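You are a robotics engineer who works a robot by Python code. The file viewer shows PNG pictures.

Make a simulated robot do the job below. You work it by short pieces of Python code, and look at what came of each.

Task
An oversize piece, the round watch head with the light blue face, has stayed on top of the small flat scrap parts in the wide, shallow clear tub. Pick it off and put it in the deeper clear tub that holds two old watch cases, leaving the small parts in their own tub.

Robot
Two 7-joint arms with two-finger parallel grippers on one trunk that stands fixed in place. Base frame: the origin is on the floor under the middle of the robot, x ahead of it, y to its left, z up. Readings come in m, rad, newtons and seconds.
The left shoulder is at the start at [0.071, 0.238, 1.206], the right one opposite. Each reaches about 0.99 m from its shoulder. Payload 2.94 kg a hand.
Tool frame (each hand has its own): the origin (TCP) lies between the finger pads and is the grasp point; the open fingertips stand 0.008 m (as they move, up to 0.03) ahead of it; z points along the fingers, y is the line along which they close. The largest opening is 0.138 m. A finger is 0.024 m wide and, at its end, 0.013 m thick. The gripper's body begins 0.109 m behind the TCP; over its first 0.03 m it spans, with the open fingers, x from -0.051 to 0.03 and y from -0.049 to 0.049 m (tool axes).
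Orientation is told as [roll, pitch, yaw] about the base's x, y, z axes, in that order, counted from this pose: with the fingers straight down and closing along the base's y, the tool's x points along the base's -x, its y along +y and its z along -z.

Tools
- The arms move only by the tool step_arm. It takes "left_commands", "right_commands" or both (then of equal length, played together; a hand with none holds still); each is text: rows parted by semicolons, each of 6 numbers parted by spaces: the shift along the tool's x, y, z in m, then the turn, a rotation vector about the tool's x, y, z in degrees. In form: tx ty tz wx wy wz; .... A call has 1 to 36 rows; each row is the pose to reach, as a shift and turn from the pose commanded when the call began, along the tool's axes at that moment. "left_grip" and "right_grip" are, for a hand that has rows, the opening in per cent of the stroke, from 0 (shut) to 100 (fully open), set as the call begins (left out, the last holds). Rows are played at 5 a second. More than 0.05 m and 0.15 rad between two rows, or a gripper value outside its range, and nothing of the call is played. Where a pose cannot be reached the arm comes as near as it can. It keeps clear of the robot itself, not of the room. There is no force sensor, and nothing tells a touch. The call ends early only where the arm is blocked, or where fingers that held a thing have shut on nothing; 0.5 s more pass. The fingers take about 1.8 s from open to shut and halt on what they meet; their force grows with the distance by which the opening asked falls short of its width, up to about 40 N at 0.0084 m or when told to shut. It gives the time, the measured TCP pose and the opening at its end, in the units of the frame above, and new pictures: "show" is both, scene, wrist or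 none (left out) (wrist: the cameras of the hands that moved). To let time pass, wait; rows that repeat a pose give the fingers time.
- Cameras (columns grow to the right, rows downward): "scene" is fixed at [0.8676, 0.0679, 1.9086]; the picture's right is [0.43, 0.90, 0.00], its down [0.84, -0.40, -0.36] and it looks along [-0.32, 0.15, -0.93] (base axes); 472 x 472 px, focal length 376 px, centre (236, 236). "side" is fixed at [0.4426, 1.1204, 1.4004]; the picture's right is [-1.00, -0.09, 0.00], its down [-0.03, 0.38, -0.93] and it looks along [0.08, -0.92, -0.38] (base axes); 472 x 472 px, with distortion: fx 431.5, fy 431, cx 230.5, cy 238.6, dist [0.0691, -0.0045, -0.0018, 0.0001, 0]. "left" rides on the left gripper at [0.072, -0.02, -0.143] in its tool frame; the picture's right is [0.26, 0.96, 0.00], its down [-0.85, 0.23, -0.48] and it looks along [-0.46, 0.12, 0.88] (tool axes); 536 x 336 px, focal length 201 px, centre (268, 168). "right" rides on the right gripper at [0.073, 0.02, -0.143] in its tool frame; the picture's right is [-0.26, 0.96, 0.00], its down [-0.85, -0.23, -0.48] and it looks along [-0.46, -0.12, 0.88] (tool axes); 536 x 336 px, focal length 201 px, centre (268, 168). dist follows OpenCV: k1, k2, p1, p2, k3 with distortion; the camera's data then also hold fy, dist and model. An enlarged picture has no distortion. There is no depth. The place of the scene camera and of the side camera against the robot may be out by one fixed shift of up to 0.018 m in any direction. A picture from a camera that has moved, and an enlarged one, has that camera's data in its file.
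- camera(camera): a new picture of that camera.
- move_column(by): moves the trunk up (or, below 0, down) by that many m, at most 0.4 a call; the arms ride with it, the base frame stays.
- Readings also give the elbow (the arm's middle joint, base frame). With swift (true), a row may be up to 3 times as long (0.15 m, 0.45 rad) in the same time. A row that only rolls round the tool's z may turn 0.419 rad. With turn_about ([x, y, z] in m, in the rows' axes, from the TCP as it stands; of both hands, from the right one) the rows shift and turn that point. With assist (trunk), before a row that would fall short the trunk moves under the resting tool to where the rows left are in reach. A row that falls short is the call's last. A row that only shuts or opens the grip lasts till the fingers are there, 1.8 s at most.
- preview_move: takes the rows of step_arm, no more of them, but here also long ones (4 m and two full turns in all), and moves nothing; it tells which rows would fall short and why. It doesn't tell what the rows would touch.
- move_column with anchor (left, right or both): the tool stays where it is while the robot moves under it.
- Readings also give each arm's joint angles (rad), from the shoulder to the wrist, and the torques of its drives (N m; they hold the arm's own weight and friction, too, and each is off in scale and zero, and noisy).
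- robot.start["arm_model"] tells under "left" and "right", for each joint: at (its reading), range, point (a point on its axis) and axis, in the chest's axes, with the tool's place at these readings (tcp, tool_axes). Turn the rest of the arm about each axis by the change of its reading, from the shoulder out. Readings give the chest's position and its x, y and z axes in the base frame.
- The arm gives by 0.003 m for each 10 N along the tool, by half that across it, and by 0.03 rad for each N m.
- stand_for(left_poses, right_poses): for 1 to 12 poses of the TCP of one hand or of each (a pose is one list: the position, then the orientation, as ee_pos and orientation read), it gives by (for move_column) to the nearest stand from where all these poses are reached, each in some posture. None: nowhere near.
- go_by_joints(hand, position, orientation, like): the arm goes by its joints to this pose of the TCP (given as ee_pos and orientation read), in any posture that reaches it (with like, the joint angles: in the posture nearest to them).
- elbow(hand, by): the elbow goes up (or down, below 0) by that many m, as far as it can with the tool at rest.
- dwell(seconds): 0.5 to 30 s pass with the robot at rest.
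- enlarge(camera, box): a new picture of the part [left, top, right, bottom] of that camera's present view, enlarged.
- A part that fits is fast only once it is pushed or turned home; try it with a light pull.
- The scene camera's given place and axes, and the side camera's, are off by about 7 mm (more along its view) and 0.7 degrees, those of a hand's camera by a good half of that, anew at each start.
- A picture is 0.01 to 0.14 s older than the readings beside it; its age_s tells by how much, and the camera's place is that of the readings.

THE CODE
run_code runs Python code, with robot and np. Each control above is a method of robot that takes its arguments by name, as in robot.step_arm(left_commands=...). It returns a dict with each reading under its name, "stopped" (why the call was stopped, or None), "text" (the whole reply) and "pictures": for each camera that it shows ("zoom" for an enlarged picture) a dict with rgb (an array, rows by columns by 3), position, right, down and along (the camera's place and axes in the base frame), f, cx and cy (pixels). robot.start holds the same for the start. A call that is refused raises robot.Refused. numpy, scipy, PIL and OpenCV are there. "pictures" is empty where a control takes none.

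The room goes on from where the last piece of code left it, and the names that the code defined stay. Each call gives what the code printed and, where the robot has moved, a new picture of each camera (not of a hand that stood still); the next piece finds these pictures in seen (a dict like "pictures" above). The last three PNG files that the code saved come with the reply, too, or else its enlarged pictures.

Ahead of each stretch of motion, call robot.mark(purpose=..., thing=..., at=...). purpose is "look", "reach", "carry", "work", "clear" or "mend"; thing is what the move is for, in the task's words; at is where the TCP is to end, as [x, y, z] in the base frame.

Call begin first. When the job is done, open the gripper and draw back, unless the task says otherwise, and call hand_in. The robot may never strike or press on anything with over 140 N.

Request:
begin()

```text
The code runs in /workdir/runs/start0.
t: 0.0
left_ee_pos: [0.2248, 0.526, 1.2111]
left_orientation: [0.001, -0.001, 0.0]
left_width: 0.1379
left_joint angles: [2.325, 0.316, 1.318, 2.225, 0.721, 1.58, 0.939]
left_joint torques: [13.53, -0.64, -7.08, -7.37, 1.26, -0.07, 0.09]
left_elbow: [0.3624, 0.1969, 1.4441]
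right_ee_pos: [0.5098, -0.014, 1.2414]
right_orientation: [0.001, 0.001, 0.002]
right_width: 0.138
right_joint angles: [1.948, 0.696, -1.021, 1.302, -1.281, 2.002, -1.997]
right_joint torques: [25.03, 9.82, 9.92, -2.07, 1.05, -0.13, 0.19]
right_elbow: [0.4138, -0.3079, 1.3446]
trunk travel left (down, up): [-0.345, 0.389]
chest position: [0.0314, 0.0008, 1.175]
chest axes: [[0.996, 0.0004, -0.0888], [-0.0004, 1.0, -0.0001], [0.0888, 0.0002, 0.996]]
at 0 s; pictures: scene, right, left, side
```

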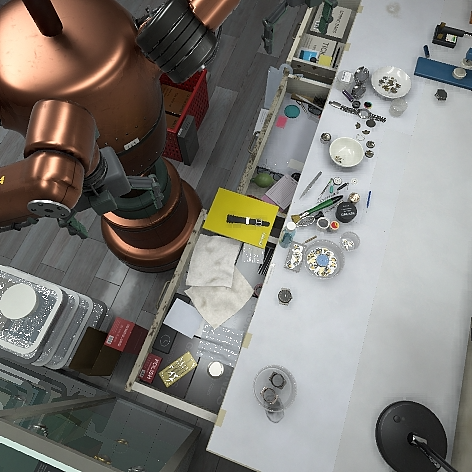

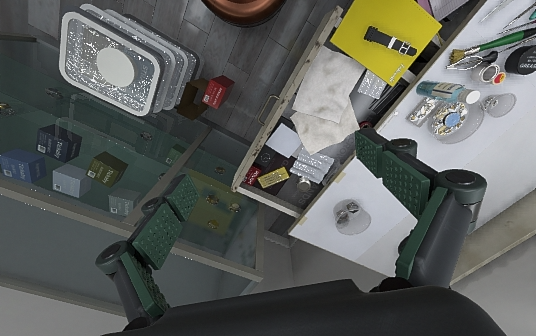

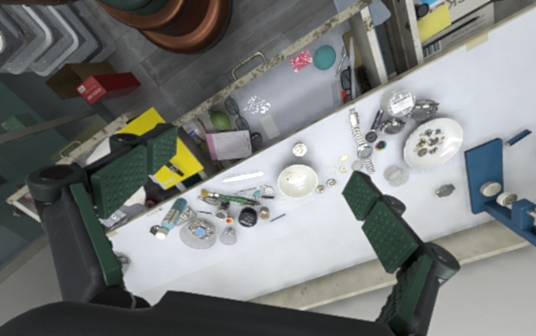

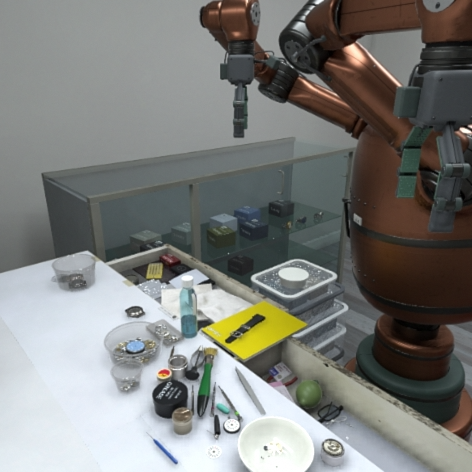

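```python
from PIL import Image
print(robot.start.keys())
for k,p in robot.start['pictures'].items():
    print(k,{a:b for a,b in p.items() if a!='rgb'})
print(robot.start['arm_model'])
Z={}
def zoom(cam,box,name):
    r=robot.enlarge(camera=cam,box=box)
    p=r['pictures']['zoom']; Z[name]=p
    Image.fromarray(p['rgb']).save(name+'.png')
    print(name,p['rgb'].shape,{a:b for a,b in p.items() if a!='rgb'})
    return p
zoom('scene',[280,220,360,300],'s1')
zoom('side',[95,305,175,385],'d1')
zoom('scene',[235,350,315,430],'s2')
```

```text
dict_keys(['stopped', 'text', 't', 'left_ee_pos', 'left_orientation', 'left_width', 'left_joint angles', 'left_joint torques', 'left_elbow', 'right_ee_pos', 'right_orientation', 'right_width', 'right_joint angles', 'right_joint torques', 'right_elbow', 'trunk travel left (down, up)', 'chest position', 'chest axes', 'pictures', 'arm_model'])
scene {'position': array([0.8676, 0.0679, 1.9086]), 'right': array([0.4269, 0.9043, 0.    ]), 'down': array([ 0.844 , -0.3984, -0.3591]), 'along': array([-0.3247,  0.1533, -0.9333]), 'f': 376.5, 'cx': 236.0, 'cy': 236.0, 'age_s': 0.105}
right {'position': array([0.4374, 0.0055, 1.3828]), 'right': array([2.605e-01, 9.655e-01, 5.000e-04]), 'down': array([ 0.8498, -0.2296,  0.4744]), 'along': array([ 0.4581, -0.1233, -0.8803]), 'f': 200.7, 'cx': 268.0, 'cy': 168.0, 'age_s': 0.09}
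left {'position': array([0.1538, 0.5065, 1.3551]), 'right': array([-2.622e-01,  9.650e-01, -2.000e-04]), 'down': array([0.8485, 0.2306, 0.4761]), 'along': array([ 0.4596,  0.1247, -0.8794]), 'f': 200.7, 'cx': 268.0, 'cy': 168.0, 'age_s': 0.09}
side {'position': array([0.4426, 1.1204, 1.4004]), 'right': array([-0.9963, -0.0861,  0.    ]), 'down': array([-0.0326,  0.3767, -0.9258]), 'along': array([ 0.0797, -0.9223, -0.3781]), 'f': 431.5, 'cx': 230.5, 'cy': 238.6, 'fy': 431.0, 'dist': array([ 0.0691, -0.0045, -0.0018,  0.0001,  0.    ]), 'model': 'radial', 'age_s': 0.103}
{'left': {'at': [2.32425, 0.31678, 1.31807, 2.22529, 0.72012, 1.57917, 0.93881], 'range': [[-1.15192, 2.96706], [-0.40143, 2.56563], [-2.56563, 2.56563], [0.03491, 2.51327], [-2.86234, 2.86234], [-2.00713, 2.00713], [-3.00197, 3.00197]], 'point': [[0.0196, 0.1748, 0.0001], [0.0355, 0.2378, 0.0353], [0.1174, 0.2169, 0.1093], [0.3027, 0.1958, 0.2962], [0.2523, 0.2972, 0.3165], [0.1665, 0.5255, 0.3109], [0.1714, 0.5255, 0.2561]], 'axis': [[0.0001, -0.9553, -0.2957], [-0.6844, -0.2156, 0.6965], [-0.729, 0.1862, -0.6587], [-0.6596, -0.4485, 0.6032], [0.589, -0.8069, 0.0441], [-0.8037, -0.5907, -0.0718], [-0.0889, -0.0001, 0.996]], 'slides': [False, False, False, False, False, False, False], 'tcp': [0.1894, 0.5256, 0.0549], 'tool_axes': [[-0.996, 0.0001, -0.0889], [0.0, 1.0, 0.0001], [0.0889, 0.0001, -0.996]]}, 'right': {'at': [1.94796, 0.69551, -1.02172, 1.30219, -1.28037, 2.00259, -1.99753], 'range': [[-1.15192, 2.96706], [-0.40143, 2.56563], [-2.56563, 2.56563], [0.03491, 2.51327], [-2.86234, 2.86234], [-2.00713, 2.00713], [-3.00197, 3.00197]], 'point': [[0.0196, -0.1751, 0.0001], [0.0399, -0.2402, 0.0287], [0.1363, -0.2703, 0.0779], [0.3647, -0.311, 0.2039], [0.4272, -0.2355, 0.2643], [0.4469, -0.0142, 0.365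], [0.4517, -0.0142, 0.3102]], 'axis': [[-0.0001, -0.9554, 0.2954], [0.3686, -0.2746, -0.8881], [0.8578, -0.2677, 0.4388], [-0.5014, -0.2478, 0.829], [0.3368, 0.8267, 0.4508], [-0.9072, 0.4131, -0.0799], [0.0882, 0.0011, -0.9961]], 'slides': [False, False, False, False, False, False, False], 'tcp': [0.4696, -0.0139, 0.109], 'tool_axes': [[-0.9961, -0.0008, -0.0882], [-0.0009, 1.0, 0.001], [0.0882, 0.0011, -0.9961]]}}
s1 (472, 472, 3) {'position': array([0.8676, 0.0679, 1.9086]), 'right': array([0.4269, 0.9043, 0.    ]), 'down': array([ 0.844 , -0.3984, -0.3591]), 'along': array([-0.3247,  0.1533, -0.9333]), 'f': 2221.2, 'cx': -259.6, 'cy': 94.4, 'age_s': 0.105}
d1 (472, 472, 3) {'position': array([0.4426, 1.1204, 1.4004]), 'right': array([-0.9963, -0.0861,  0.    ]), 'down': array([-0.0326,  0.3767, -0.9258]), 'along': array([ 0.0797, -0.9223, -0.3781]), 'f': 2561.0, 'cx': 798.4, 'cy': -392.1, 'age_s': 0.103}
s2 (472, 472, 3) {'position': array([0.8676, 0.0679, 1.9086]), 'right': array([0.4269, 0.9043, 0.    ]), 'down': array([ 0.844 , -0.3984, -0.3591]), 'along': array([-0.3247,  0.1533, -0.9333]), 'f': 2221.2, 'cx': 5.9, 'cy': -672.6, 'age_s': 0.105}
at 0 s; pictures: s1.png, d1.png, s2.png
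```

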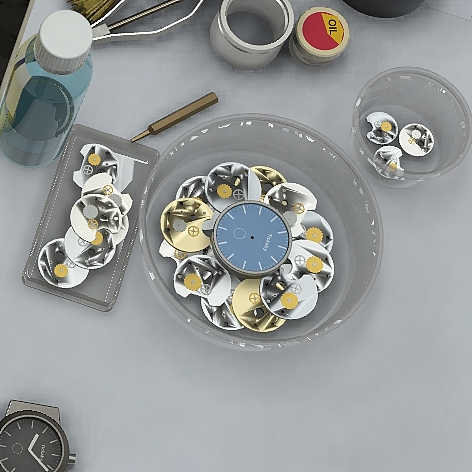

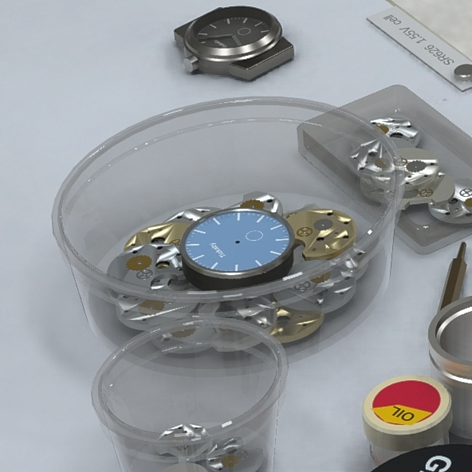

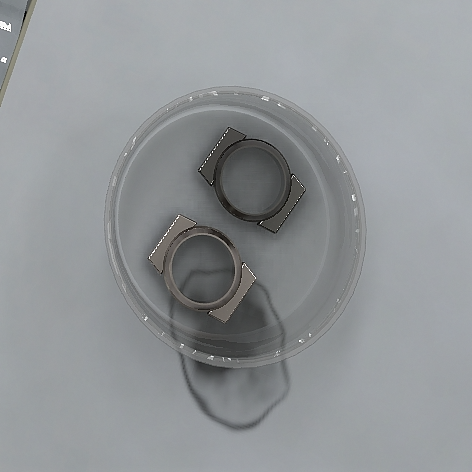

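```python
zoom('side',[35,232,115,312],'d2')
zoom('right',[420,85,490,155],'r1')
zoom('right',[315,180,385,250],'r2')
```

```text
d2 (472, 472, 3) {'position': array([0.4426, 1.1204, 1.4004]), 'right': array([-0.9963, -0.0861,  0.    ]), 'down': array([-0.0326,  0.3767, -0.9258]), 'along': array([ 0.0797, -0.9223, -0.3781]), 'f': 2558.4, 'cx': 1147.8, 'cy': 38.6, 'age_s': 0.103}
r1 (336, 536, 3) {'position': array([0.4374, 0.0055, 1.3828]), 'right': array([2.605e-01, 9.655e-01, 5.000e-04]), 'down': array([ 0.8498, -0.2296,  0.4744]), 'along': array([ 0.4581, -0.1233, -0.8803]), 'f': 963.5, 'cx': -629.6, 'cy': 398.4, 'age_s': 0.09}
r2 (336, 536, 3) {'position': array([0.4374, 0.0055, 1.3828]), 'right': array([2.605e-01, 9.655e-01, 5.000e-04]), 'down': array([ 0.8498, -0.2296,  0.4744]), 'along': array([ 0.4581, -0.1233, -0.8803]), 'f': 963.5, 'cx': -125.6, 'cy': -57.6, 'age_s': 0.09}
at 0 s; pictures: d2.png, r1.png, r2.png
```

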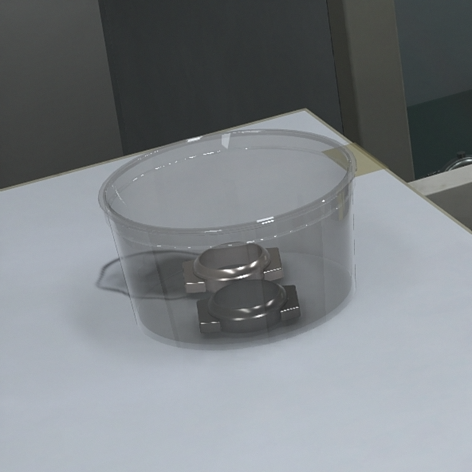

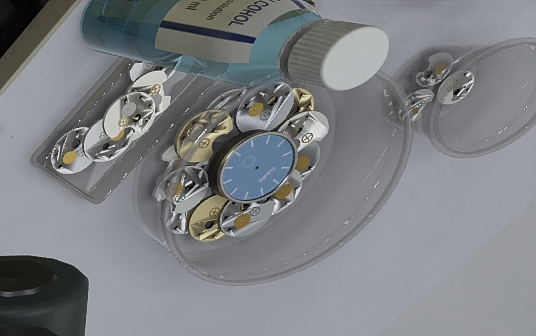

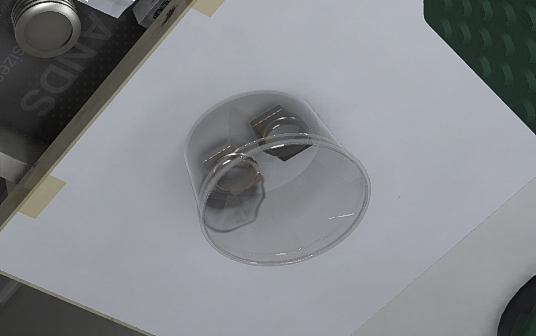

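```python
zoom('left',[165,195,235,265],'l1')
zoom('side',[117,329,155,367],'d3')
zoom('scene',[303,241,343,281],'s3')
```

```text
l1 (336, 536, 3) {'position': array([0.1538, 0.5065, 1.3551]), 'right': array([-2.622e-01,  9.650e-01, -2.000e-04]), 'down': array([0.8485, 0.2306, 0.4761]), 'along': array([ 0.4596,  0.1247, -0.8794]), 'f': 963.5, 'cx': 594.4, 'cy': -129.6, 'age_s': 0.09}
d3 (472, 472, 3) {'position': array([0.4426, 1.1204, 1.4004]), 'right': array([-0.9963, -0.0861,  0.    ]), 'down': array([-0.0326,  0.3767, -0.9258]), 'along': array([ 0.0797, -0.9223, -0.3781]), 'f': 5395.6, 'cx': 1409.8, 'cy': -1125.6, 'age_s': 0.103}
s3 (472, 472, 3) {'position': array([0.8676, 0.0679, 1.9086]), 'right': array([0.4269, 0.9043, 0.    ]), 'down': array([ 0.844 , -0.3984, -0.3591]), 'along': array([-0.3247,  0.1533, -0.9333]), 'f': 4442.4, 'cx': -790.6, 'cy': -59.0, 'age_s': 0.105}
at 0 s; pictures: l1.png, d3.png, s3.png
```

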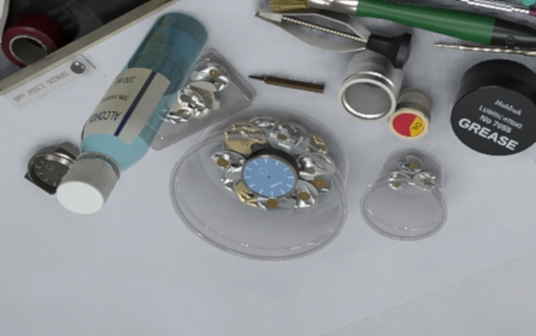

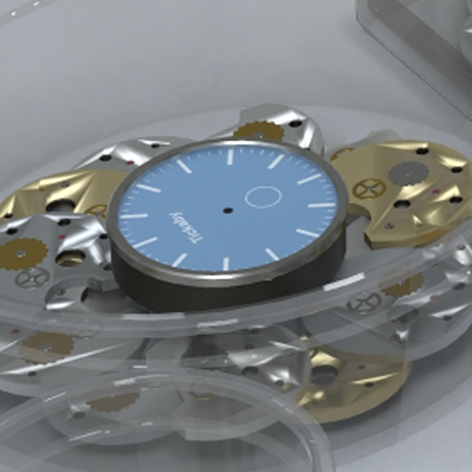

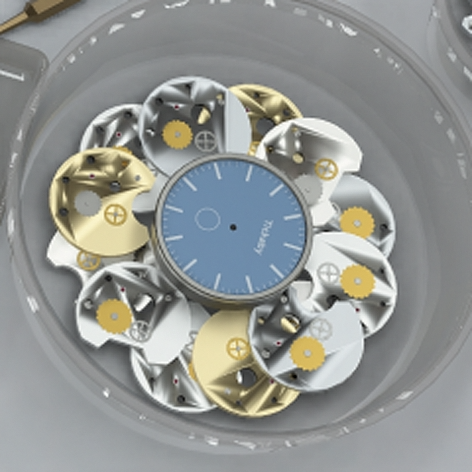

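```python
def ray(p,u,v):
    d=p['along']+p['right']*(u-p['cx'])/p['f']+p['down']*(v-p['cy'])/p['f']
    return p['position'],d/np.linalg.norm(d)
def proj(p,X):
    d=np.asarray(X)-p['position']
    return np.stack([p['cx']+p['f']*(d@p['right'])/(d@p['along']),p['cy']+p['f']*(d@p['down'])/(d@p['along'])],-1)
def tri(obs):
    A=np.zeros((3,3));b=np.zeros(3);R=[]
    for n,u,v in obs:
        o,d=ray(Z[n],u,v);M=np.eye(3)-np.outer(d,d);A+=M;b+=M@o;R.append((M,o))
    X=np.linalg.solve(A,b)
    return X,[np.round(M@(o-X),4) for M,o in R]
def atz(n,u,v,z):
    o,d=ray(Z[n],u,v);return o+d*(z-o[2])/d[2]
np.set_printoptions(precision=4,suppress=True)
print('dial',tri([('s3',233.5,227),('d3',228,210.5),('r1',257,166),('l1',268,176)]))
print('dial',tri([('r1',257,166),('l1',268,176)]))
print('dial',tri([('s3',233.5,227),('d3',228,210.5)]))
print('cap',tri([('s1',65,34),('r1',355,58),('l1',80,197)]))
print('oil',tri([('s1',322,32),('d1',405,402),('l1',408,124)]))
print('deep rim',tri([('s2',236,227),('d2',227,180),('r2',285,200)]))
print('case dark',tri([('s2',253,178),('d2',248,294),('r2',285,133)]))
print('shallow rim',tri([('s1',262,232),('d1',229,200),('l1',258,192)]))
```

```text
dial (array([0.6871, 0.4248, 0.8801]), [array([-0.004 ,  0.0038,  0.0021]), array([ 0.0038,  0.0015, -0.0001]), array([ 0.0005, -0.0028, -0.0021]), array([-0.0003, -0.0025,  0.0001])])
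dial (array([0.6877, 0.4219, 0.8788]), [array([-0.0003, -0.0002, -0.0003]), array([0.0003, 0.0002, 0.0003])])
dial (array([0.6864, 0.4293, 0.8834]), [array([-0.0031, -0.0012,  0.0001]), array([ 0.0031,  0.0012, -0.0001])])
cap (array([0.5902, 0.3539, 1.0021]), [array([-0.002 ,  0.0042,  0.002 ]), array([ 0.0022, -0.0033, -0.0021]), array([-0.0002, -0.0009,  0.0001])])
oil (array([0.6097, 0.5089, 0.8887]), [array([-0.0031,  0.0016,  0.0015]), array([ 0.0043,  0.0016, -0.0004]), array([-0.0011, -0.0032, -0.0011])])
deep rim (array([0.9271, 0.1463, 0.9201]), [array([-0.0032,  0.0001, -0.0002]), array([0.0033, 0.0013, 0.0006]), array([-0.    , -0.0014, -0.0004])])
case dark (array([0.9155, 0.165 , 0.874 ]), [array([-0.0035,  0.0008, -0.0001]), array([0.0037, 0.0013, 0.001 ]), array([-0.0002, -0.0021, -0.0009])])
shallow rim (array([0.6879, 0.4251, 0.8971]), [array([-0.0023,  0.0032,  0.0016]), array([ 0.0043,  0.0016, -0.0001]), array([-0.002 , -0.0048, -0.0015])])
at 0 s; pictures: none, as the robot has not moved
```

```python
import cv2
from scipy.optimize import least_squares
from scipy.spatial.transform import Rotation as Rot
def circ(P):
    P=np.array(P);A=np.c_[2*P[:,0],2*P[:,1],np.ones(len(P))];s=np.linalg.lstsq(A,(P[:,:2]**2).sum(1),rcond=None)[0]
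    r=np.sqrt(s[2]+s[0]**2+s[1]**2);return s[:2],r,np.round(np.linalg.norm(P[:,:2]-s[:2],axis=1)-r,4)
print('head s3',circ([atz('s3',u,v,0.88) for u,v in [(155,227),(312,227),(233,152),(233,302)]]))
print('head d3',circ([atz('d3',u,v,0.88) for u,v in [(107,222),(349,200),(235,140),(220,287)]]))
print('shallow s1',circ([atz('s1',u,v,0.898) for u,v in [(138,228),(386,235),(258,114),(268,350)]]))
print('shallow d1',circ([atz('d1',u,v,0.898) for u,v in [(52,222),(406,180),(245,97),(220,307)]]))
print('deep s2',circ([atz('s2',u,v,0.92) for u,v in [(105,220),(367,235),(228,86),(245,368)]]))
print('deep d2',circ([atz('d2',u,v,0.92) for u,v in [(98,198),(357,163),(255,128),(200,232)]]))
# table height
print('tape?',tri([('s1',131,141),('l1',249,75),('d1',466,222)]))
for hand in ['left','right']:
  for yaw in [0,0.5,-0.5,1.0,-1.0,1.57,-1.57]:
    poses=[[0.687,0.424,0.875,0,0,yaw],[0.687,0.424,0.98,0,0,yaw],[0.927,0.146,0.98,0,0,yaw],[0.927,0.146,0.885,0,0,yaw]]
    try:
        r=robot.stand_for(**{hand+'_poses':poses}); print(hand,yaw,r['text'])
    except robot.Refused as e: print(hand,yaw,e)
```

```text
head s3 (array([0.6826, 0.4294]), np.float64(0.019027365616788867), array([-0., -0.,  0.,  0.]))
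head d3 (array([0.6908, 0.4266]), np.float64(0.019119510321300045), array([-0.0003, -0.0003,  0.0003,  0.0003]))
shallow s1 (array([0.6844, 0.429 ]), np.float64(0.05890748021463642), array([ 0.,  0., -0., -0.]))
shallow d1 (array([0.6918, 0.4254]), np.float64(0.05844084605011413), array([-0.0009, -0.001 ,  0.0009,  0.001 ]))
deep s2 (array([0.9228, 0.1469]), np.float64(0.05400233008076321), array([ 0.,  0., -0., -0.]))
deep d2 (array([0.931 , 0.1439]), np.float64(0.053600867537219155), array([ 0.0002,  0.0002, -0.0002, -0.0002]))
tape? (array([0.6142, 0.4007, 0.8726]), [array([-0.0017,  0.0016,  0.0009]), array([-0.0031, -0.0016, -0.0025]), array([0.0048, 0.    , 0.0016])])
left 0 by: None
left 0.5 by: None
left -0.5 by: None
left 1.0 by: None
left -1.0 by: None
left 1.57 by: None
left -1.57 by: None
right 0 by: None
right 0.5 by: None
right -0.5 by: None
right 1.0 by: None
right -1.0 by: None
right 1.57 by: None
right -1.57 by: None
at 0 s; pictures: scene, side
```

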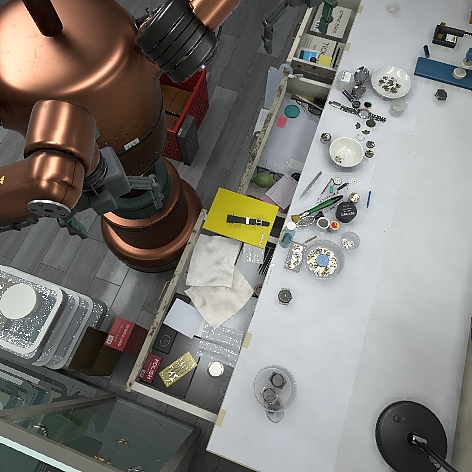

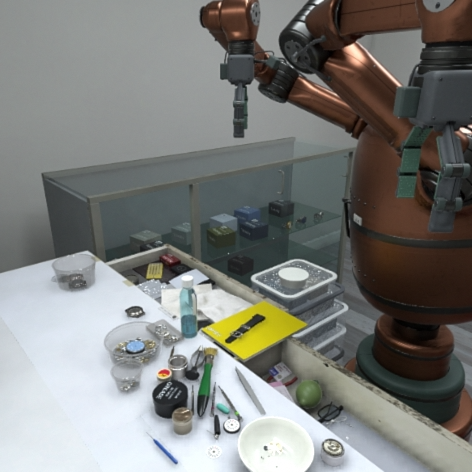

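```python
R0=np.diag([-1.,1,-1])
def RofO(o): return Rot.from_euler('xyz',o).as_matrix()@R0
def OofR(R): return Rot.from_matrix(R@R0.T).as_euler('xyz')
def sf(hand,poses):
    try: return robot.stand_for(**{hand+'_poses':[list(map(float,p)) for p in poses]})['text']
    except robot.Refused as e: return str(e)
for hand in ['left','right']:
    for yaw in [0,0.8,-0.8]:
        print(hand,'pick',yaw,sf(hand,[[0.687,0.424,0.875,0,0,yaw],[0.687,0.424,0.98,0,0,yaw]]))
    for pitch in [0,-0.1,-0.2,-0.3,-0.4,-0.5,-0.6]:
        print(hand,'place',pitch,sf(hand,[[0.927,0.146,0.89,0,pitch,0]]),sf(hand,[[0.927,0.146,0.89,0,pitch,0],[0.91,0.146,0.97,0,pitch,0]]))
```

```text
left pick 0 by: -0.2
left pick 0.8 by: -0.2
left pick -0.8 by: -0.2
left place 0 by: None by: None
left place -0.1 by: None by: None
left place -0.2 by: None by: None
left place -0.3 by: None by: None
left place -0.4 by: -0.3 by: -0.3
left place -0.5 by: -0.3 by: -0.3
left place -0.6 by: -0.3 by: -0.3
right pick 0 by: None
right pick 0.8 by: None
right pick -0.8 by: None
right place 0 by: None by: None
right place -0.1 by: None by: None
right place -0.2 by: None by: None
right place -0.3 by: None by: None
right place -0.4 by: None by: None
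right place -0.5 by: None by: None
right place -0.6 by: None by: None
at 0 s; pictures: scene, side
```

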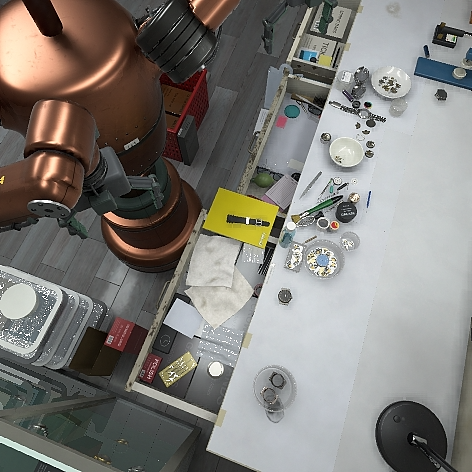

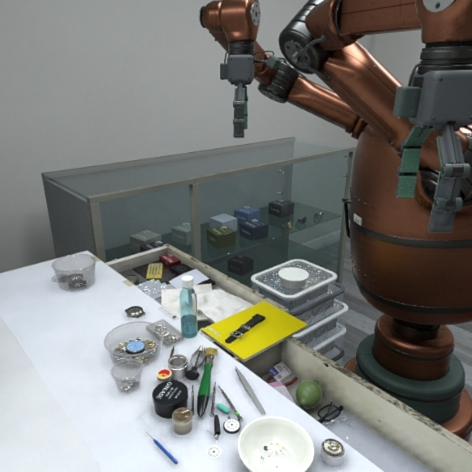

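```python
zoom('side',[350,110,472,240],'f1')
zoom('scene',[85,140,175,230],'f2')
zoom('left',[300,150,480,330],'f3')
for pitch in [-0.32,-0.34,-0.36,-0.38]:
    print(pitch,sf('left',[[0.92,0.146,0.91,0,pitch,0],[0.90,0.146,0.97,0,pitch,0]]))
Z['scene0']=robot.start['pictures']['scene'];Z['right0']=robot.start['pictures']['right'];Z['left0']=robot.start['pictures']['left']
for uv in [(128,388),(204,210),(218,188),(287,66),(246,190),(208,450)]:
    print(uv,atz('scene0',*uv,0.83))
for uv in [(115,393),(202,428),(0,350)]:
    print('glass',uv,atz('scene0',*uv,0.0),atz('scene0',*uv,0.95))
```

```text
f1 (472, 472, 3) {'position': array([0.4426, 1.1204, 1.4004]), 'right': array([-0.9963, -0.0861,  0.    ]), 'down': array([-0.0326,  0.3767, -0.9258]), 'along': array([ 0.0797, -0.9223, -0.3781]), 'f': 1582.2, 'cx': -403.5, 'cy': 466.0, 'age_s': 0.103}
f2 (472, 472, 3) {'position': array([0.8676, 0.0679, 1.9086]), 'right': array([0.4269, 0.9043, 0.    ]), 'down': array([ 0.844 , -0.3984, -0.3591]), 'along': array([-0.3247,  0.1533, -0.9333]), 'f': 1974.4, 'cx': 791.9, 'cy': 503.5, 'age_s': 0.105}
f3 (336, 536, 3) {'position': array([0.1538, 0.5065, 1.3551]), 'right': array([-0.2622,  0.965 , -0.0002]), 'down': array([0.8485, 0.2306, 0.4761]), 'along': array([ 0.4596,  0.1247, -0.8794]), 'f': 374.7, 'cx': 40.3, 'cy': 33.6, 'age_s': 0.09}
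-0.32 by: None
-0.34 by: None
-0.36 by: None
-0.38 by: -0.3
(128, 388) [ 0.7611 -0.1991  0.83  ]
(204, 210) [0.3698 0.1913 0.83  ]
(218, 188) [0.3174 0.2634 0.83  ]
(287, 66) [-0.0387  0.7053  0.83  ]
(246, 190) [0.3625 0.342  0.83  ]
(208, 450) [ 0.9845 -0.0652  0.83  ]
glass (115, 393) [ 0.6738 -0.4669  0.    ] [ 0.7703 -0.2007  0.95  ]
glass (202, 428) [ 0.9824 -0.157   0.    ] [ 0.9253 -0.045   0.95  ]
glass (0, 350) [ 0.2508 -0.9105  0.    ] [ 0.5578 -0.4235  0.95  ]
at 0 s; pictures: scene, side, f1.png, f2.png, f3.png
```

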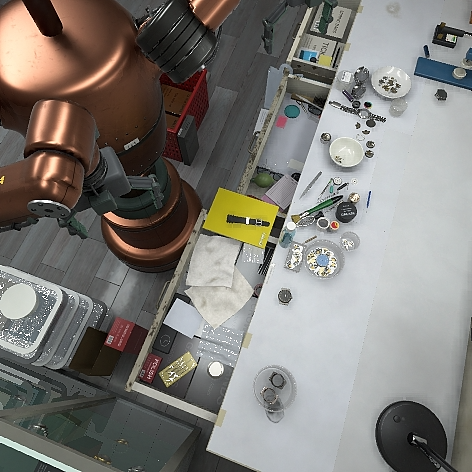

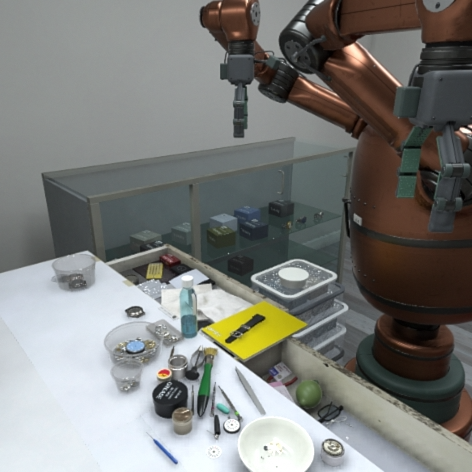

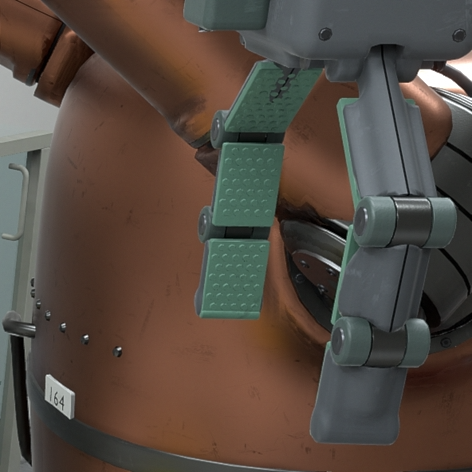

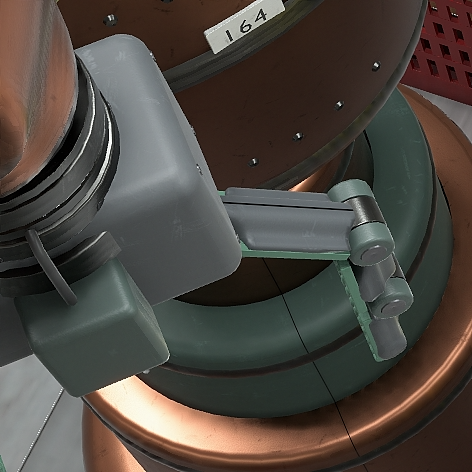

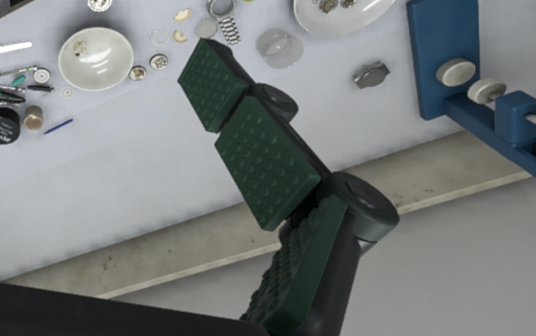

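```python
zoom('right',[430,97,476,143],'r3')
zoom('left',[180,208,222,250],'l3')
D=np.array([0.6875,0.423,0.880])
# shift each camera so that its ray hits the dial centre
def shifted(n,u,v):
    o,d=ray(Z[n],u,v); off=(np.eye(3)-np.outer(d,d))@(D-o)
    p=dict(Z[n]);p['position']=o+off;Z[n+'c']=p;return off
print(shifted('s3',233.5,227),shifted('d3',228,210.5),shifted('r1',257,166))
for nm,a,b in [('A gear',(88,203),(409,173)),('A wheel',(115,214),(369,188)),('E gear',(308,353),(17,255)),('E wheel',(321,328),(33,279)),('G gear',(114,317),(258,133)),('B gear',(177,134),(400,285)),('B wheel',(206,141),(362,301))]:
    X,res=tri([('s3c',*a),('d3c',*b)]);print(nm,(X-D)*1000,res[0]*1000)
for n in ['d3','s3']:
    Image.fromarray(Z[n]['rgb']).resize((1180,1180),Image.LANCZOS).save(n+'big.png')
Image.fromarray(Z['r3']['rgb']).resize((1340,840),Image.LANCZOS).save('r3big.png')
```

```text
r3 (336, 536, 3) {'position': array([0.4374, 0.0055, 1.3828]), 'right': array([0.2605, 0.9655, 0.0005]), 'down': array([ 0.8498, -0.2296,  0.4744]), 'along': array([ 0.4581, -0.1233, -0.8803]), 'f': 1466.2, 'cx': -1083.3, 'cy': 518.6, 'age_s': 0.09}
l3 (336, 536, 3) {'position': array([0.1538, 0.5065, 1.3551]), 'right': array([-0.2622,  0.965 , -0.0002]), 'down': array([0.8485, 0.2306, 0.4761]), 'along': array([ 0.4596,  0.1247, -0.8794]), 'f': 1605.8, 'cx': 804.0, 'cy': -320.0, 'age_s': 0.09}
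[ 0.0043 -0.0054 -0.0027] [-0.0039 -0.002   0.0009] [0.0002 0.0015 0.0013]
A gear [-22.1018 -25.5724  -9.7815] [-0.2 -0.1  0. ]
A wheel [-16.7448 -20.9836  -9.7325] [-0.2 -0.1  0. ]
E gear [33.9295  3.2764 -8.241 ] [-0.2 -0.1  0. ]
E wheel [29.6293  9.1858 -8.2437] [ 0.  0. -0.]
G gear [  5.7382 -34.1251  -9.733 ] [-0. -0.  0.]
B gear [-28.25     3.0842 -10.1276] [-0.3 -0.1  0. ]
B wheel [-23.5436   8.3999  -9.5265] [-0.2 -0.1  0. ]
at 0 s; pictures: d3big.png, s3big.png, r3big.png
```

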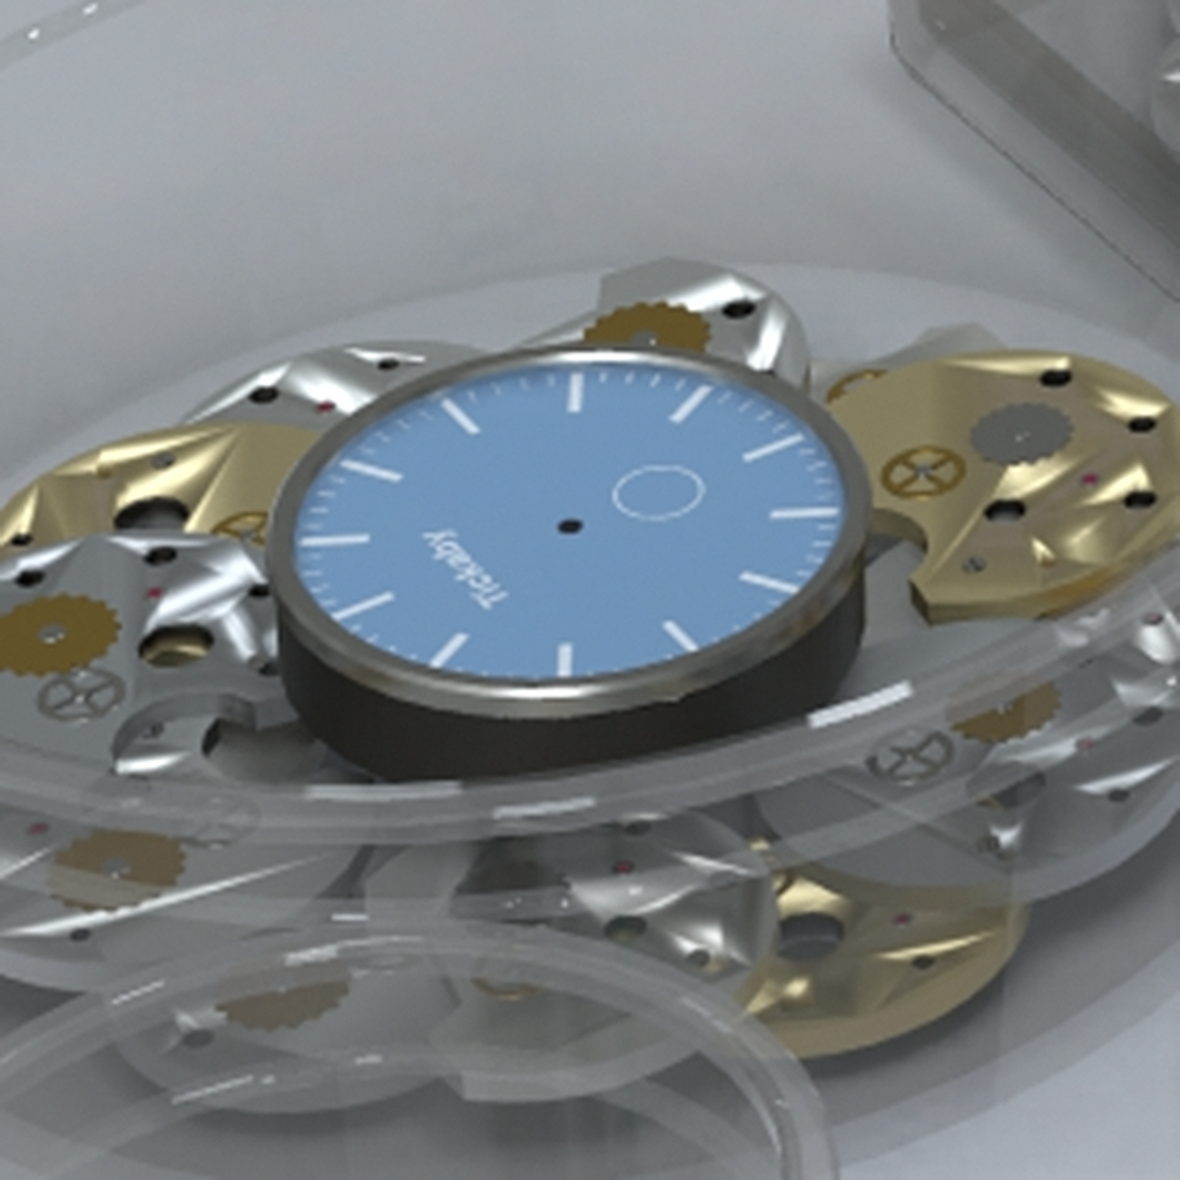

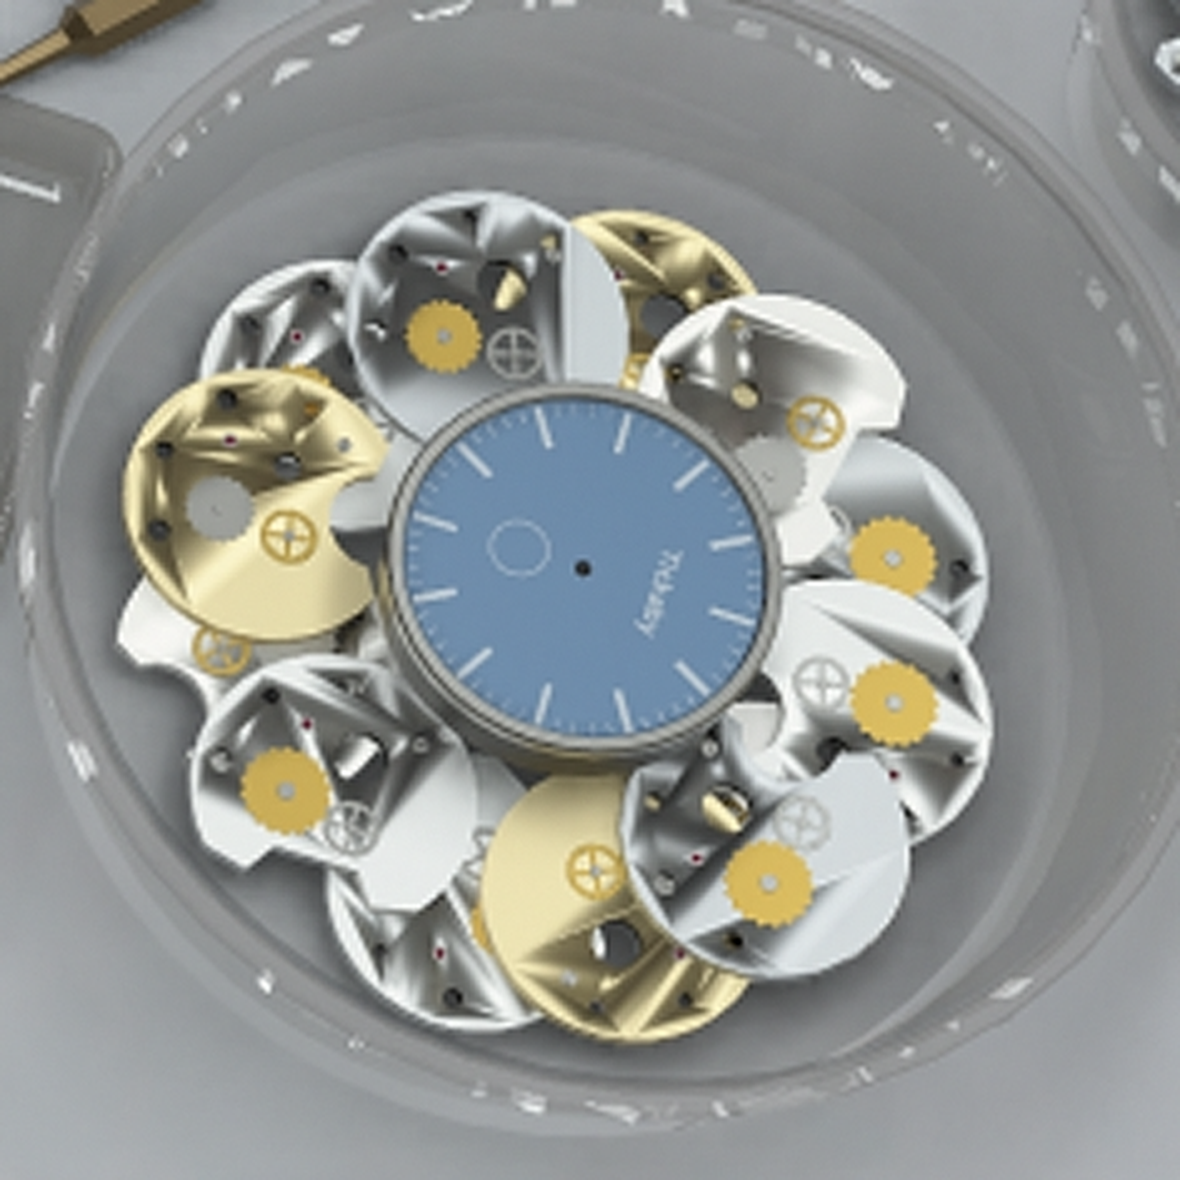

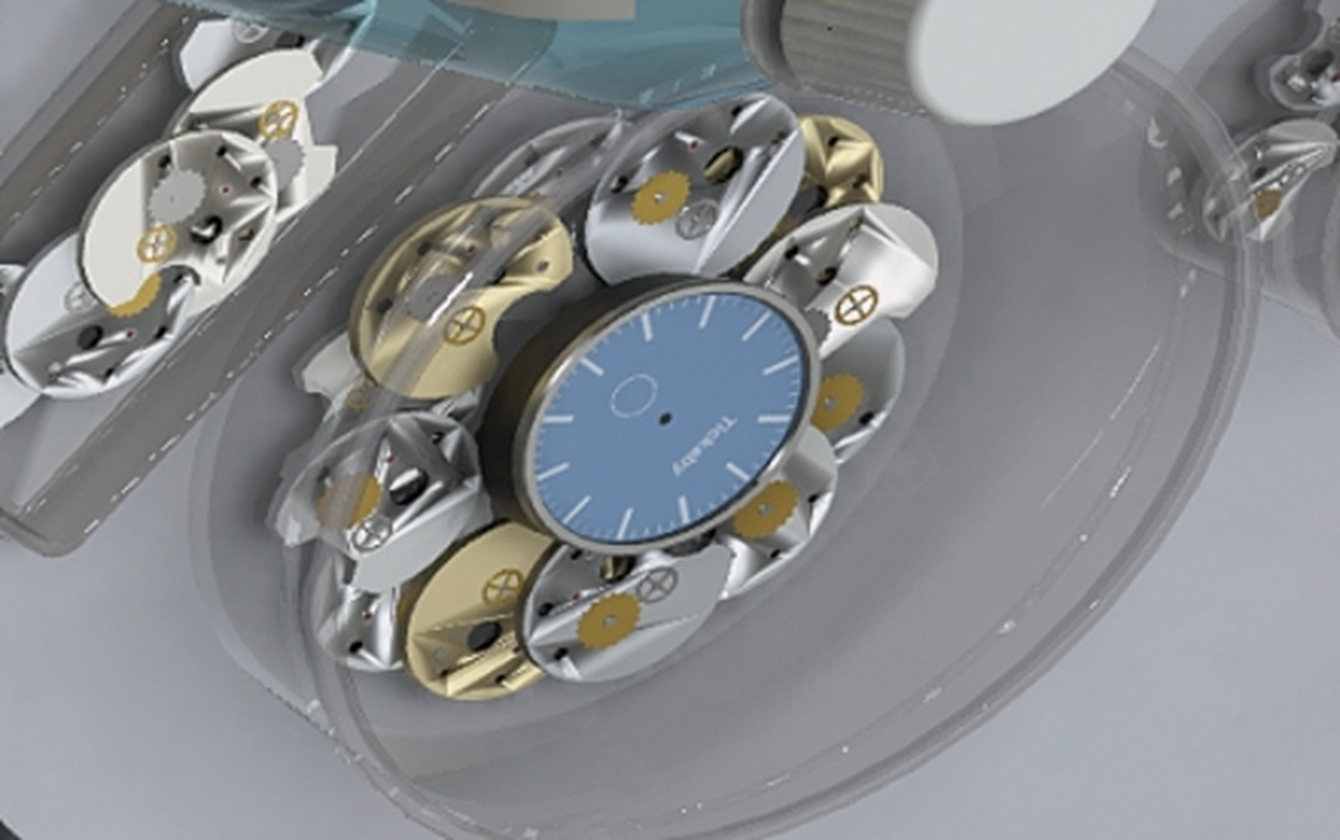

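```python
S=robot.start
def tool_ray(n,u,v,pos,ori):
    o,d=ray(Z[n],u,v);R=RofO(ori);return R.T@(o-pos),R.T@d
def tplane(n,u,v,ax,val,pos,ori):
    o,d=tool_ray(n,u,v,np.array(pos),ori);return o+d*(val-o[ax])/d[ax]
lp,lo=S['left_ee_pos'],S['left_orientation']
for uv in [(178,81),(201,38),(250,85),(210,132),(216,143),(250,95),(322,177),(268,230)]:
    print('pad',uv,tplane('f3',*uv,1,0.069,lp,lo))
for uv in [(277,100),(298,108),(365,197),(399,218)]:
    print('knuckle',uv,tplane('f3',*uv,0,0.016,lp,lo))
for uv in [(199,317),(260,318),(209,240),(268,240),(222,143),(283,145)]:
    print('side far pad',uv,tplane('f1',*uv,1,-0.069,lp,lo))
for uv in [(310,440),(397,443),(330,342),(430,345),(355,220),(456,222)]:
    print('side near',uv,tplane('f1',*uv,1,0.082,lp,lo))
rp,ro=S['right_ee_pos'],S['right_orientation']
for uv in [(378,360),(406,348),(395,300),(414,297),(373,248),(394,243),(340,262),(240,250)]:
    print('scene',uv,tplane('f2',*uv,0,-0.014,rp,ro))
Z['side0']=S['pictures']['side']
print('catalogue corner',tri([('scene0',218,188),('side0',307,324)]),tri([('scene0',203,227),('side0',265,301),('right0',331,40)]))
print('drawer corner',tri([('scene0',128,388),('right0',233,188)]))
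print('plate on trunk',tri([('f1',60,395),('f2',243,20)]))
```

```text
pad (178, 81) [-0.0109  0.069  -0.0013]
pad (201, 38) [ 0.0126  0.069  -0.0011]
pad (250, 85) [ 0.0164  0.069  -0.0405]
pad (210, 132) [-0.0092  0.069  -0.0367]
pad (216, 143) [-0.0092  0.069  -0.0423]
pad (250, 95) [ 0.0141  0.069  -0.043 ]
pad (322, 177) [ 0.0156  0.069  -0.0782]
pad (268, 230) [-0.0083  0.069  -0.077 ]
knuckle (277, 100) [ 0.016   0.0764 -0.0456]
knuckle (298, 108) [ 0.016   0.0829 -0.0476]
knuckle (365, 197) [ 0.016   0.0774 -0.0827]
knuckle (399, 218) [ 0.016   0.0825 -0.0873]
side far pad (199, 317) [-0.0191 -0.069   0.0055]
side far pad (260, 318) [ 0.0059 -0.069   0.0052]
side far pad (209, 240) [-0.0198 -0.069  -0.0278]
side far pad (268, 240) [ 0.0039 -0.069  -0.0283]
side far pad (222, 143) [-0.0204 -0.069  -0.0679]
side far pad (283, 145) [ 0.0037 -0.069  -0.0675]
side near (310, 440) [-0.0223  0.082   0.003 ]
side near (397, 443) [0.0058 0.082  0.0031]
side near (330, 342) [-0.0217  0.082  -0.0313]
side near (430, 345) [ 0.0098  0.082  -0.0312]
side near (355, 220) [-0.0209  0.082  -0.0718]
side near (456, 222) [ 0.0099  0.082  -0.0718]
scene (378, 360) [-0.014   0.0766 -0.011 ]
scene (406, 348) [-0.014   0.0876 -0.0112]
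scene (395, 300) [-0.014   0.0906 -0.0475]
scene (414, 297) [-0.014   0.0971 -0.0443]
scene (373, 248) [-0.014   0.0905 -0.0857]
scene (394, 243) [-0.014   0.0975 -0.0835]
scene (340, 262) [-0.014   0.0787 -0.0853]
scene (240, 250) [-0.014   0.0519 -0.115 ]
catalogue corner (array([0.3334, 0.2613, 0.8455]), [array([-0.0065, -0.0012,  0.0031]), array([ 0.0065,  0.0012, -0.0031])]) (array([0.4337, 0.1602, 0.8406]), [array([-0.0064,  0.0039,  0.003 ]), array([ 0.0037,  0.001 , -0.0017]), array([ 0.0027, -0.0048, -0.0013])])
drawer corner (array([ 0.7618, -0.1982,  0.8395]), [array([ 0.0002,  0.0013, -0.0004]), array([-0.0002, -0.0013,  0.0004])])
plate on trunk (array([0.2069, 0.0676, 1.0375]), [array([ 0.0057,  0.0003, -0.0044]), array([-0.0057, -0.0003,  0.0044])])
at 0 s; pictures: none, as the robot has not moved
```

```python
from scipy.spatial.transform import Slerp
last=S
def cur(): return np.array(last['left_ee_pos']),RofO(last['left_orientation'])
def mkrows(Ps,Rs):
    p0,Rc=cur();out=[]
    for p,R in zip(Ps,Rs):
        t=Rc.T@(p-p0);w=Rot.from_matrix(Rc.T@R).as_rotvec(degrees=True)
        out.append(' '.join('%.5f'%x for x in [*t,*w]))
    return '; '.join(out)
def ease(n):
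    t=np.arange(1,n+1)/n;return 0.5-0.5*np.cos(np.pi*t)
def line(p1,o1,n):
    p0,Rc=cur();s=ease(n);sl=Slerp([0,1],Rot.from_matrix([Rc,RofO(o1)]))
    return mkrows([p0+(np.array(p1)-p0)*k for k in s],sl(np.clip(s,0,1)).as_matrix())
for p in [[0.687,0.424,1.29],[0.67,0.424,1.29],[0.65,0.424,1.29]]:
    print(p,robot.preview_move(left_commands=line(p,[0,0,-0.13],16))['text'])
```

```text
[0.687, 0.424, 1.29] every row is in reach
[0.67, 0.424, 1.29] every row is in reach
[0.65, 0.424, 1.29] every row is in reach
at 0 s; pictures: scene, side
```

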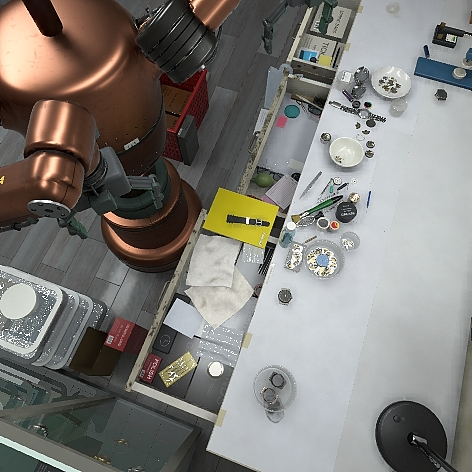

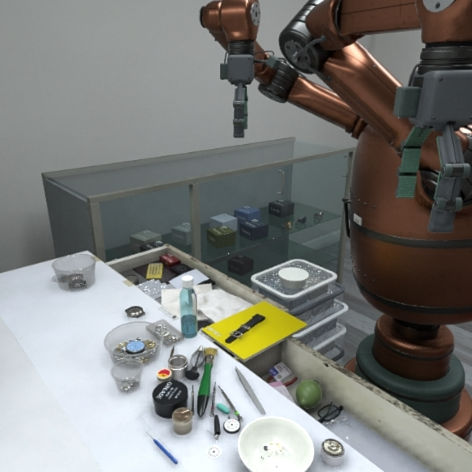

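```python
robot.mark(purpose='reach',thing='round watch head with the light blue face',at=[0.6875,0.423,0.90])
last=robot.step_arm(left_commands=line([0.68,0.424,1.28],[0,0,-0.13],17),left_grip=38)
print(last['text'])
```

```text
t: 3.9
left_ee_pos: [0.6819, 0.4245, 1.28]
left_orientation: [-0.002, 0.004, -0.127]
left_width: 0.0527
left_joint angles: [2.217, 0.48, 1.927, 0.724, 1.087, 1.927, 2.241]
left_joint torques: [26.48, 4.0, -4.26, -3.83, 1.23, -0.07, 0.09]
left_elbow: [0.3865, 0.2661, 1.4045]
right_ee_pos: [0.5098, -0.014, 1.2416]
right_orientation: [0.003, 0.001, 0.002]
right_width: 0.138
right_joint angles: [1.951, 0.695, -1.021, 1.3, -1.279, 2.004, -1.997]
right_joint torques: [25.13, 9.21, 9.28, -2.73, 1.03, -0.12, 0.18]
right_elbow: [0.4121, -0.3096, 1.3404]
left joints allow a turn about the tool's z of: [5.411, -0.698]
trunk travel left (down, up): [-0.345, 0.389]
chest position: [0.0329, -0.0, 1.1723]
chest axes: [[0.996, 0.0, -0.0897], [0.0, 1.0, -0.0002], [0.0897, 0.0002, 0.996]]
at 4 s; pictures: scene, left, side
```

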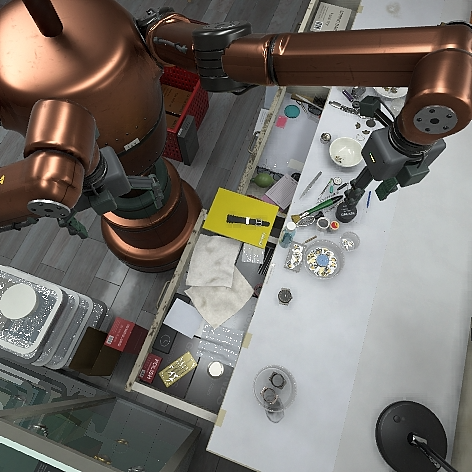

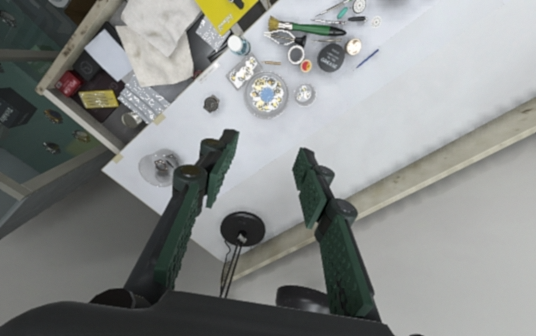

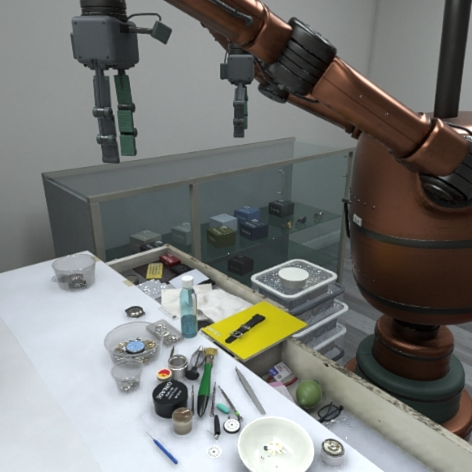

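```python
POSE={}
def zz(cam,box,name):
    p=zoom(cam,box,name);POSE[name]=(np.array(last['left_ee_pos']),np.array(last['left_orientation']),last['left_width']);return p
for n in ['l1','l3','f3','left0']: POSE[n]=(np.array(S['left_ee_pos']),np.array(S['left_orientation']),S['left_width'])
zz('left',[238,66,294,122],'a1')
zz('left',[130,140,186,196],'a2')
zz('side',[75,95,155,175],'a3')
```

```text
a1 (336, 536, 3) {'position': array([0.6082, 0.4146, 1.4235]), 'right': array([-0.138 ,  0.9904,  0.0009]), 'down': array([0.873 , 0.1212, 0.4724]), 'along': array([ 0.4677,  0.0659, -0.8814]), 'f': 1204.4, 'cx': 280.0, 'cy': 612.0, 'age_s': 0.078}
a2 (336, 536, 3) {'position': array([0.6082, 0.4146, 1.4235]), 'right': array([-0.138 ,  0.9904,  0.0009]), 'down': array([0.873 , 0.1212, 0.4724]), 'along': array([ 0.4677,  0.0659, -0.8814]), 'f': 1204.4, 'cx': 928.0, 'cy': 168.0, 'age_s': 0.078}
a3 (472, 472, 3) {'position': array([0.4426, 1.1204, 1.4004]), 'right': array([-0.9963, -0.0861,  0.    ]), 'down': array([-0.0326,  0.3767, -0.9258]), 'along': array([ 0.0797, -0.9223, -0.3781]), 'f': 2571.4, 'cx': 917.0, 'cy': 846.8, 'age_s': 0.091}
at 4 s; pictures: a1.png, a2.png, a3.png
```

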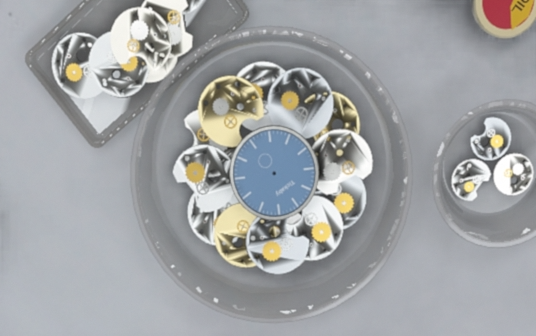

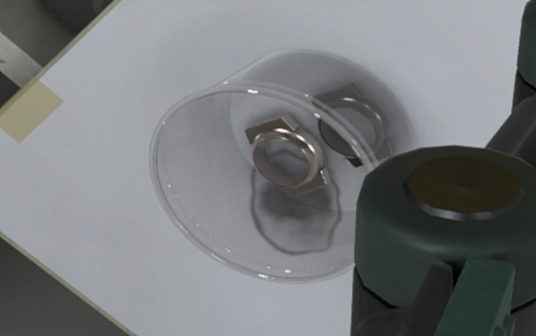

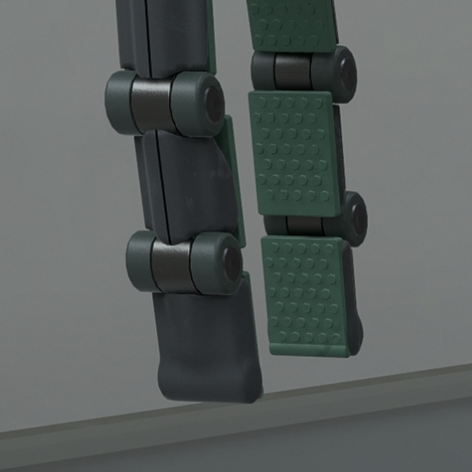

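```python
print(atz('a1',274,173,0.88))
lp,lo=last['left_ee_pos'],last['left_orientation']
for uv in [(269,355),(348,357),(262,238),(341,239)]:
    print('side far pad',uv,tplane('a3',*uv,1,-0.0263,lp,lo))
zz('left',[195,100,345,230],'a4')
zz('scene',[330,140,410,220],'a5')
last=robot.move_column(by=-0.2)
print(last['text'])
```

```text
[0.6857 0.4233 0.88  ]
side far pad (269, 355) [-0.0151 -0.0263  0.0292]
side far pad (348, 357) [ 0.0094 -0.0263  0.0289]
side far pad (262, 238) [-0.0137 -0.0263 -0.0042]
side far pad (341, 239) [ 0.0105 -0.0263 -0.0046]
a4 (336, 536, 3) {'position': array([0.6082, 0.4146, 1.4235]), 'right': array([-0.138 ,  0.9904,  0.0009]), 'down': array([0.873 , 0.1212, 0.4724]), 'along': array([ 0.4677,  0.0659, -0.8814]), 'f': 518.8, 'cx': 262.8, 'cy': 175.8, 'age_s': 0.078}
a5 (472, 472, 3) {'position': array([0.8676, 0.0679, 1.9086]), 'right': array([0.4269, 0.9043, 0.    ]), 'down': array([ 0.844 , -0.3984, -0.3591]), 'along': array([-0.3247,  0.1533, -0.9333]), 'f': 2221.2, 'cx': -554.6, 'cy': 566.4, 'age_s': 0.093}
t: 6.8
left_ee_pos: [0.6816, 0.4229, 1.0796]
left_orientation: [-0.001, 0.005, -0.131]
left_width: 0.0527
left_joint angles: [2.372, 0.279, 1.573, 1.243, 1.183, 2.009, 1.864]
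left_joint torques: [24.65, 3.22, -7.94, -2.51, 1.13, 0.01, 0.11]
left_elbow: [0.4694, 0.181, 1.1817]
right_ee_pos: [0.51, -0.0146, 1.0413]
right_orientation: [-0.001, -0.002, 0.002]
right_width: 0.138
right_joint angles: [2.135, 0.778, -0.974, 1.525, -1.192, 2.007, -1.775]
right_joint torques: [22.84, 9.08, 9.81, -3.7, 0.95, -0.2, 0.09]
right_elbow: [0.4835, -0.3229, 1.1418]
trunk travel left (down, up): [-0.145, 0.589]
chest position: [0.1016, -0.0005, 0.9748]
chest axes: [[0.9601, 0.0, -0.2796], [0.0, 1.0, 0.0], [0.2796, 0.0, 0.9601]]
at 7 s; pictures: scene, right, left, side, a4.png, a5.png
```

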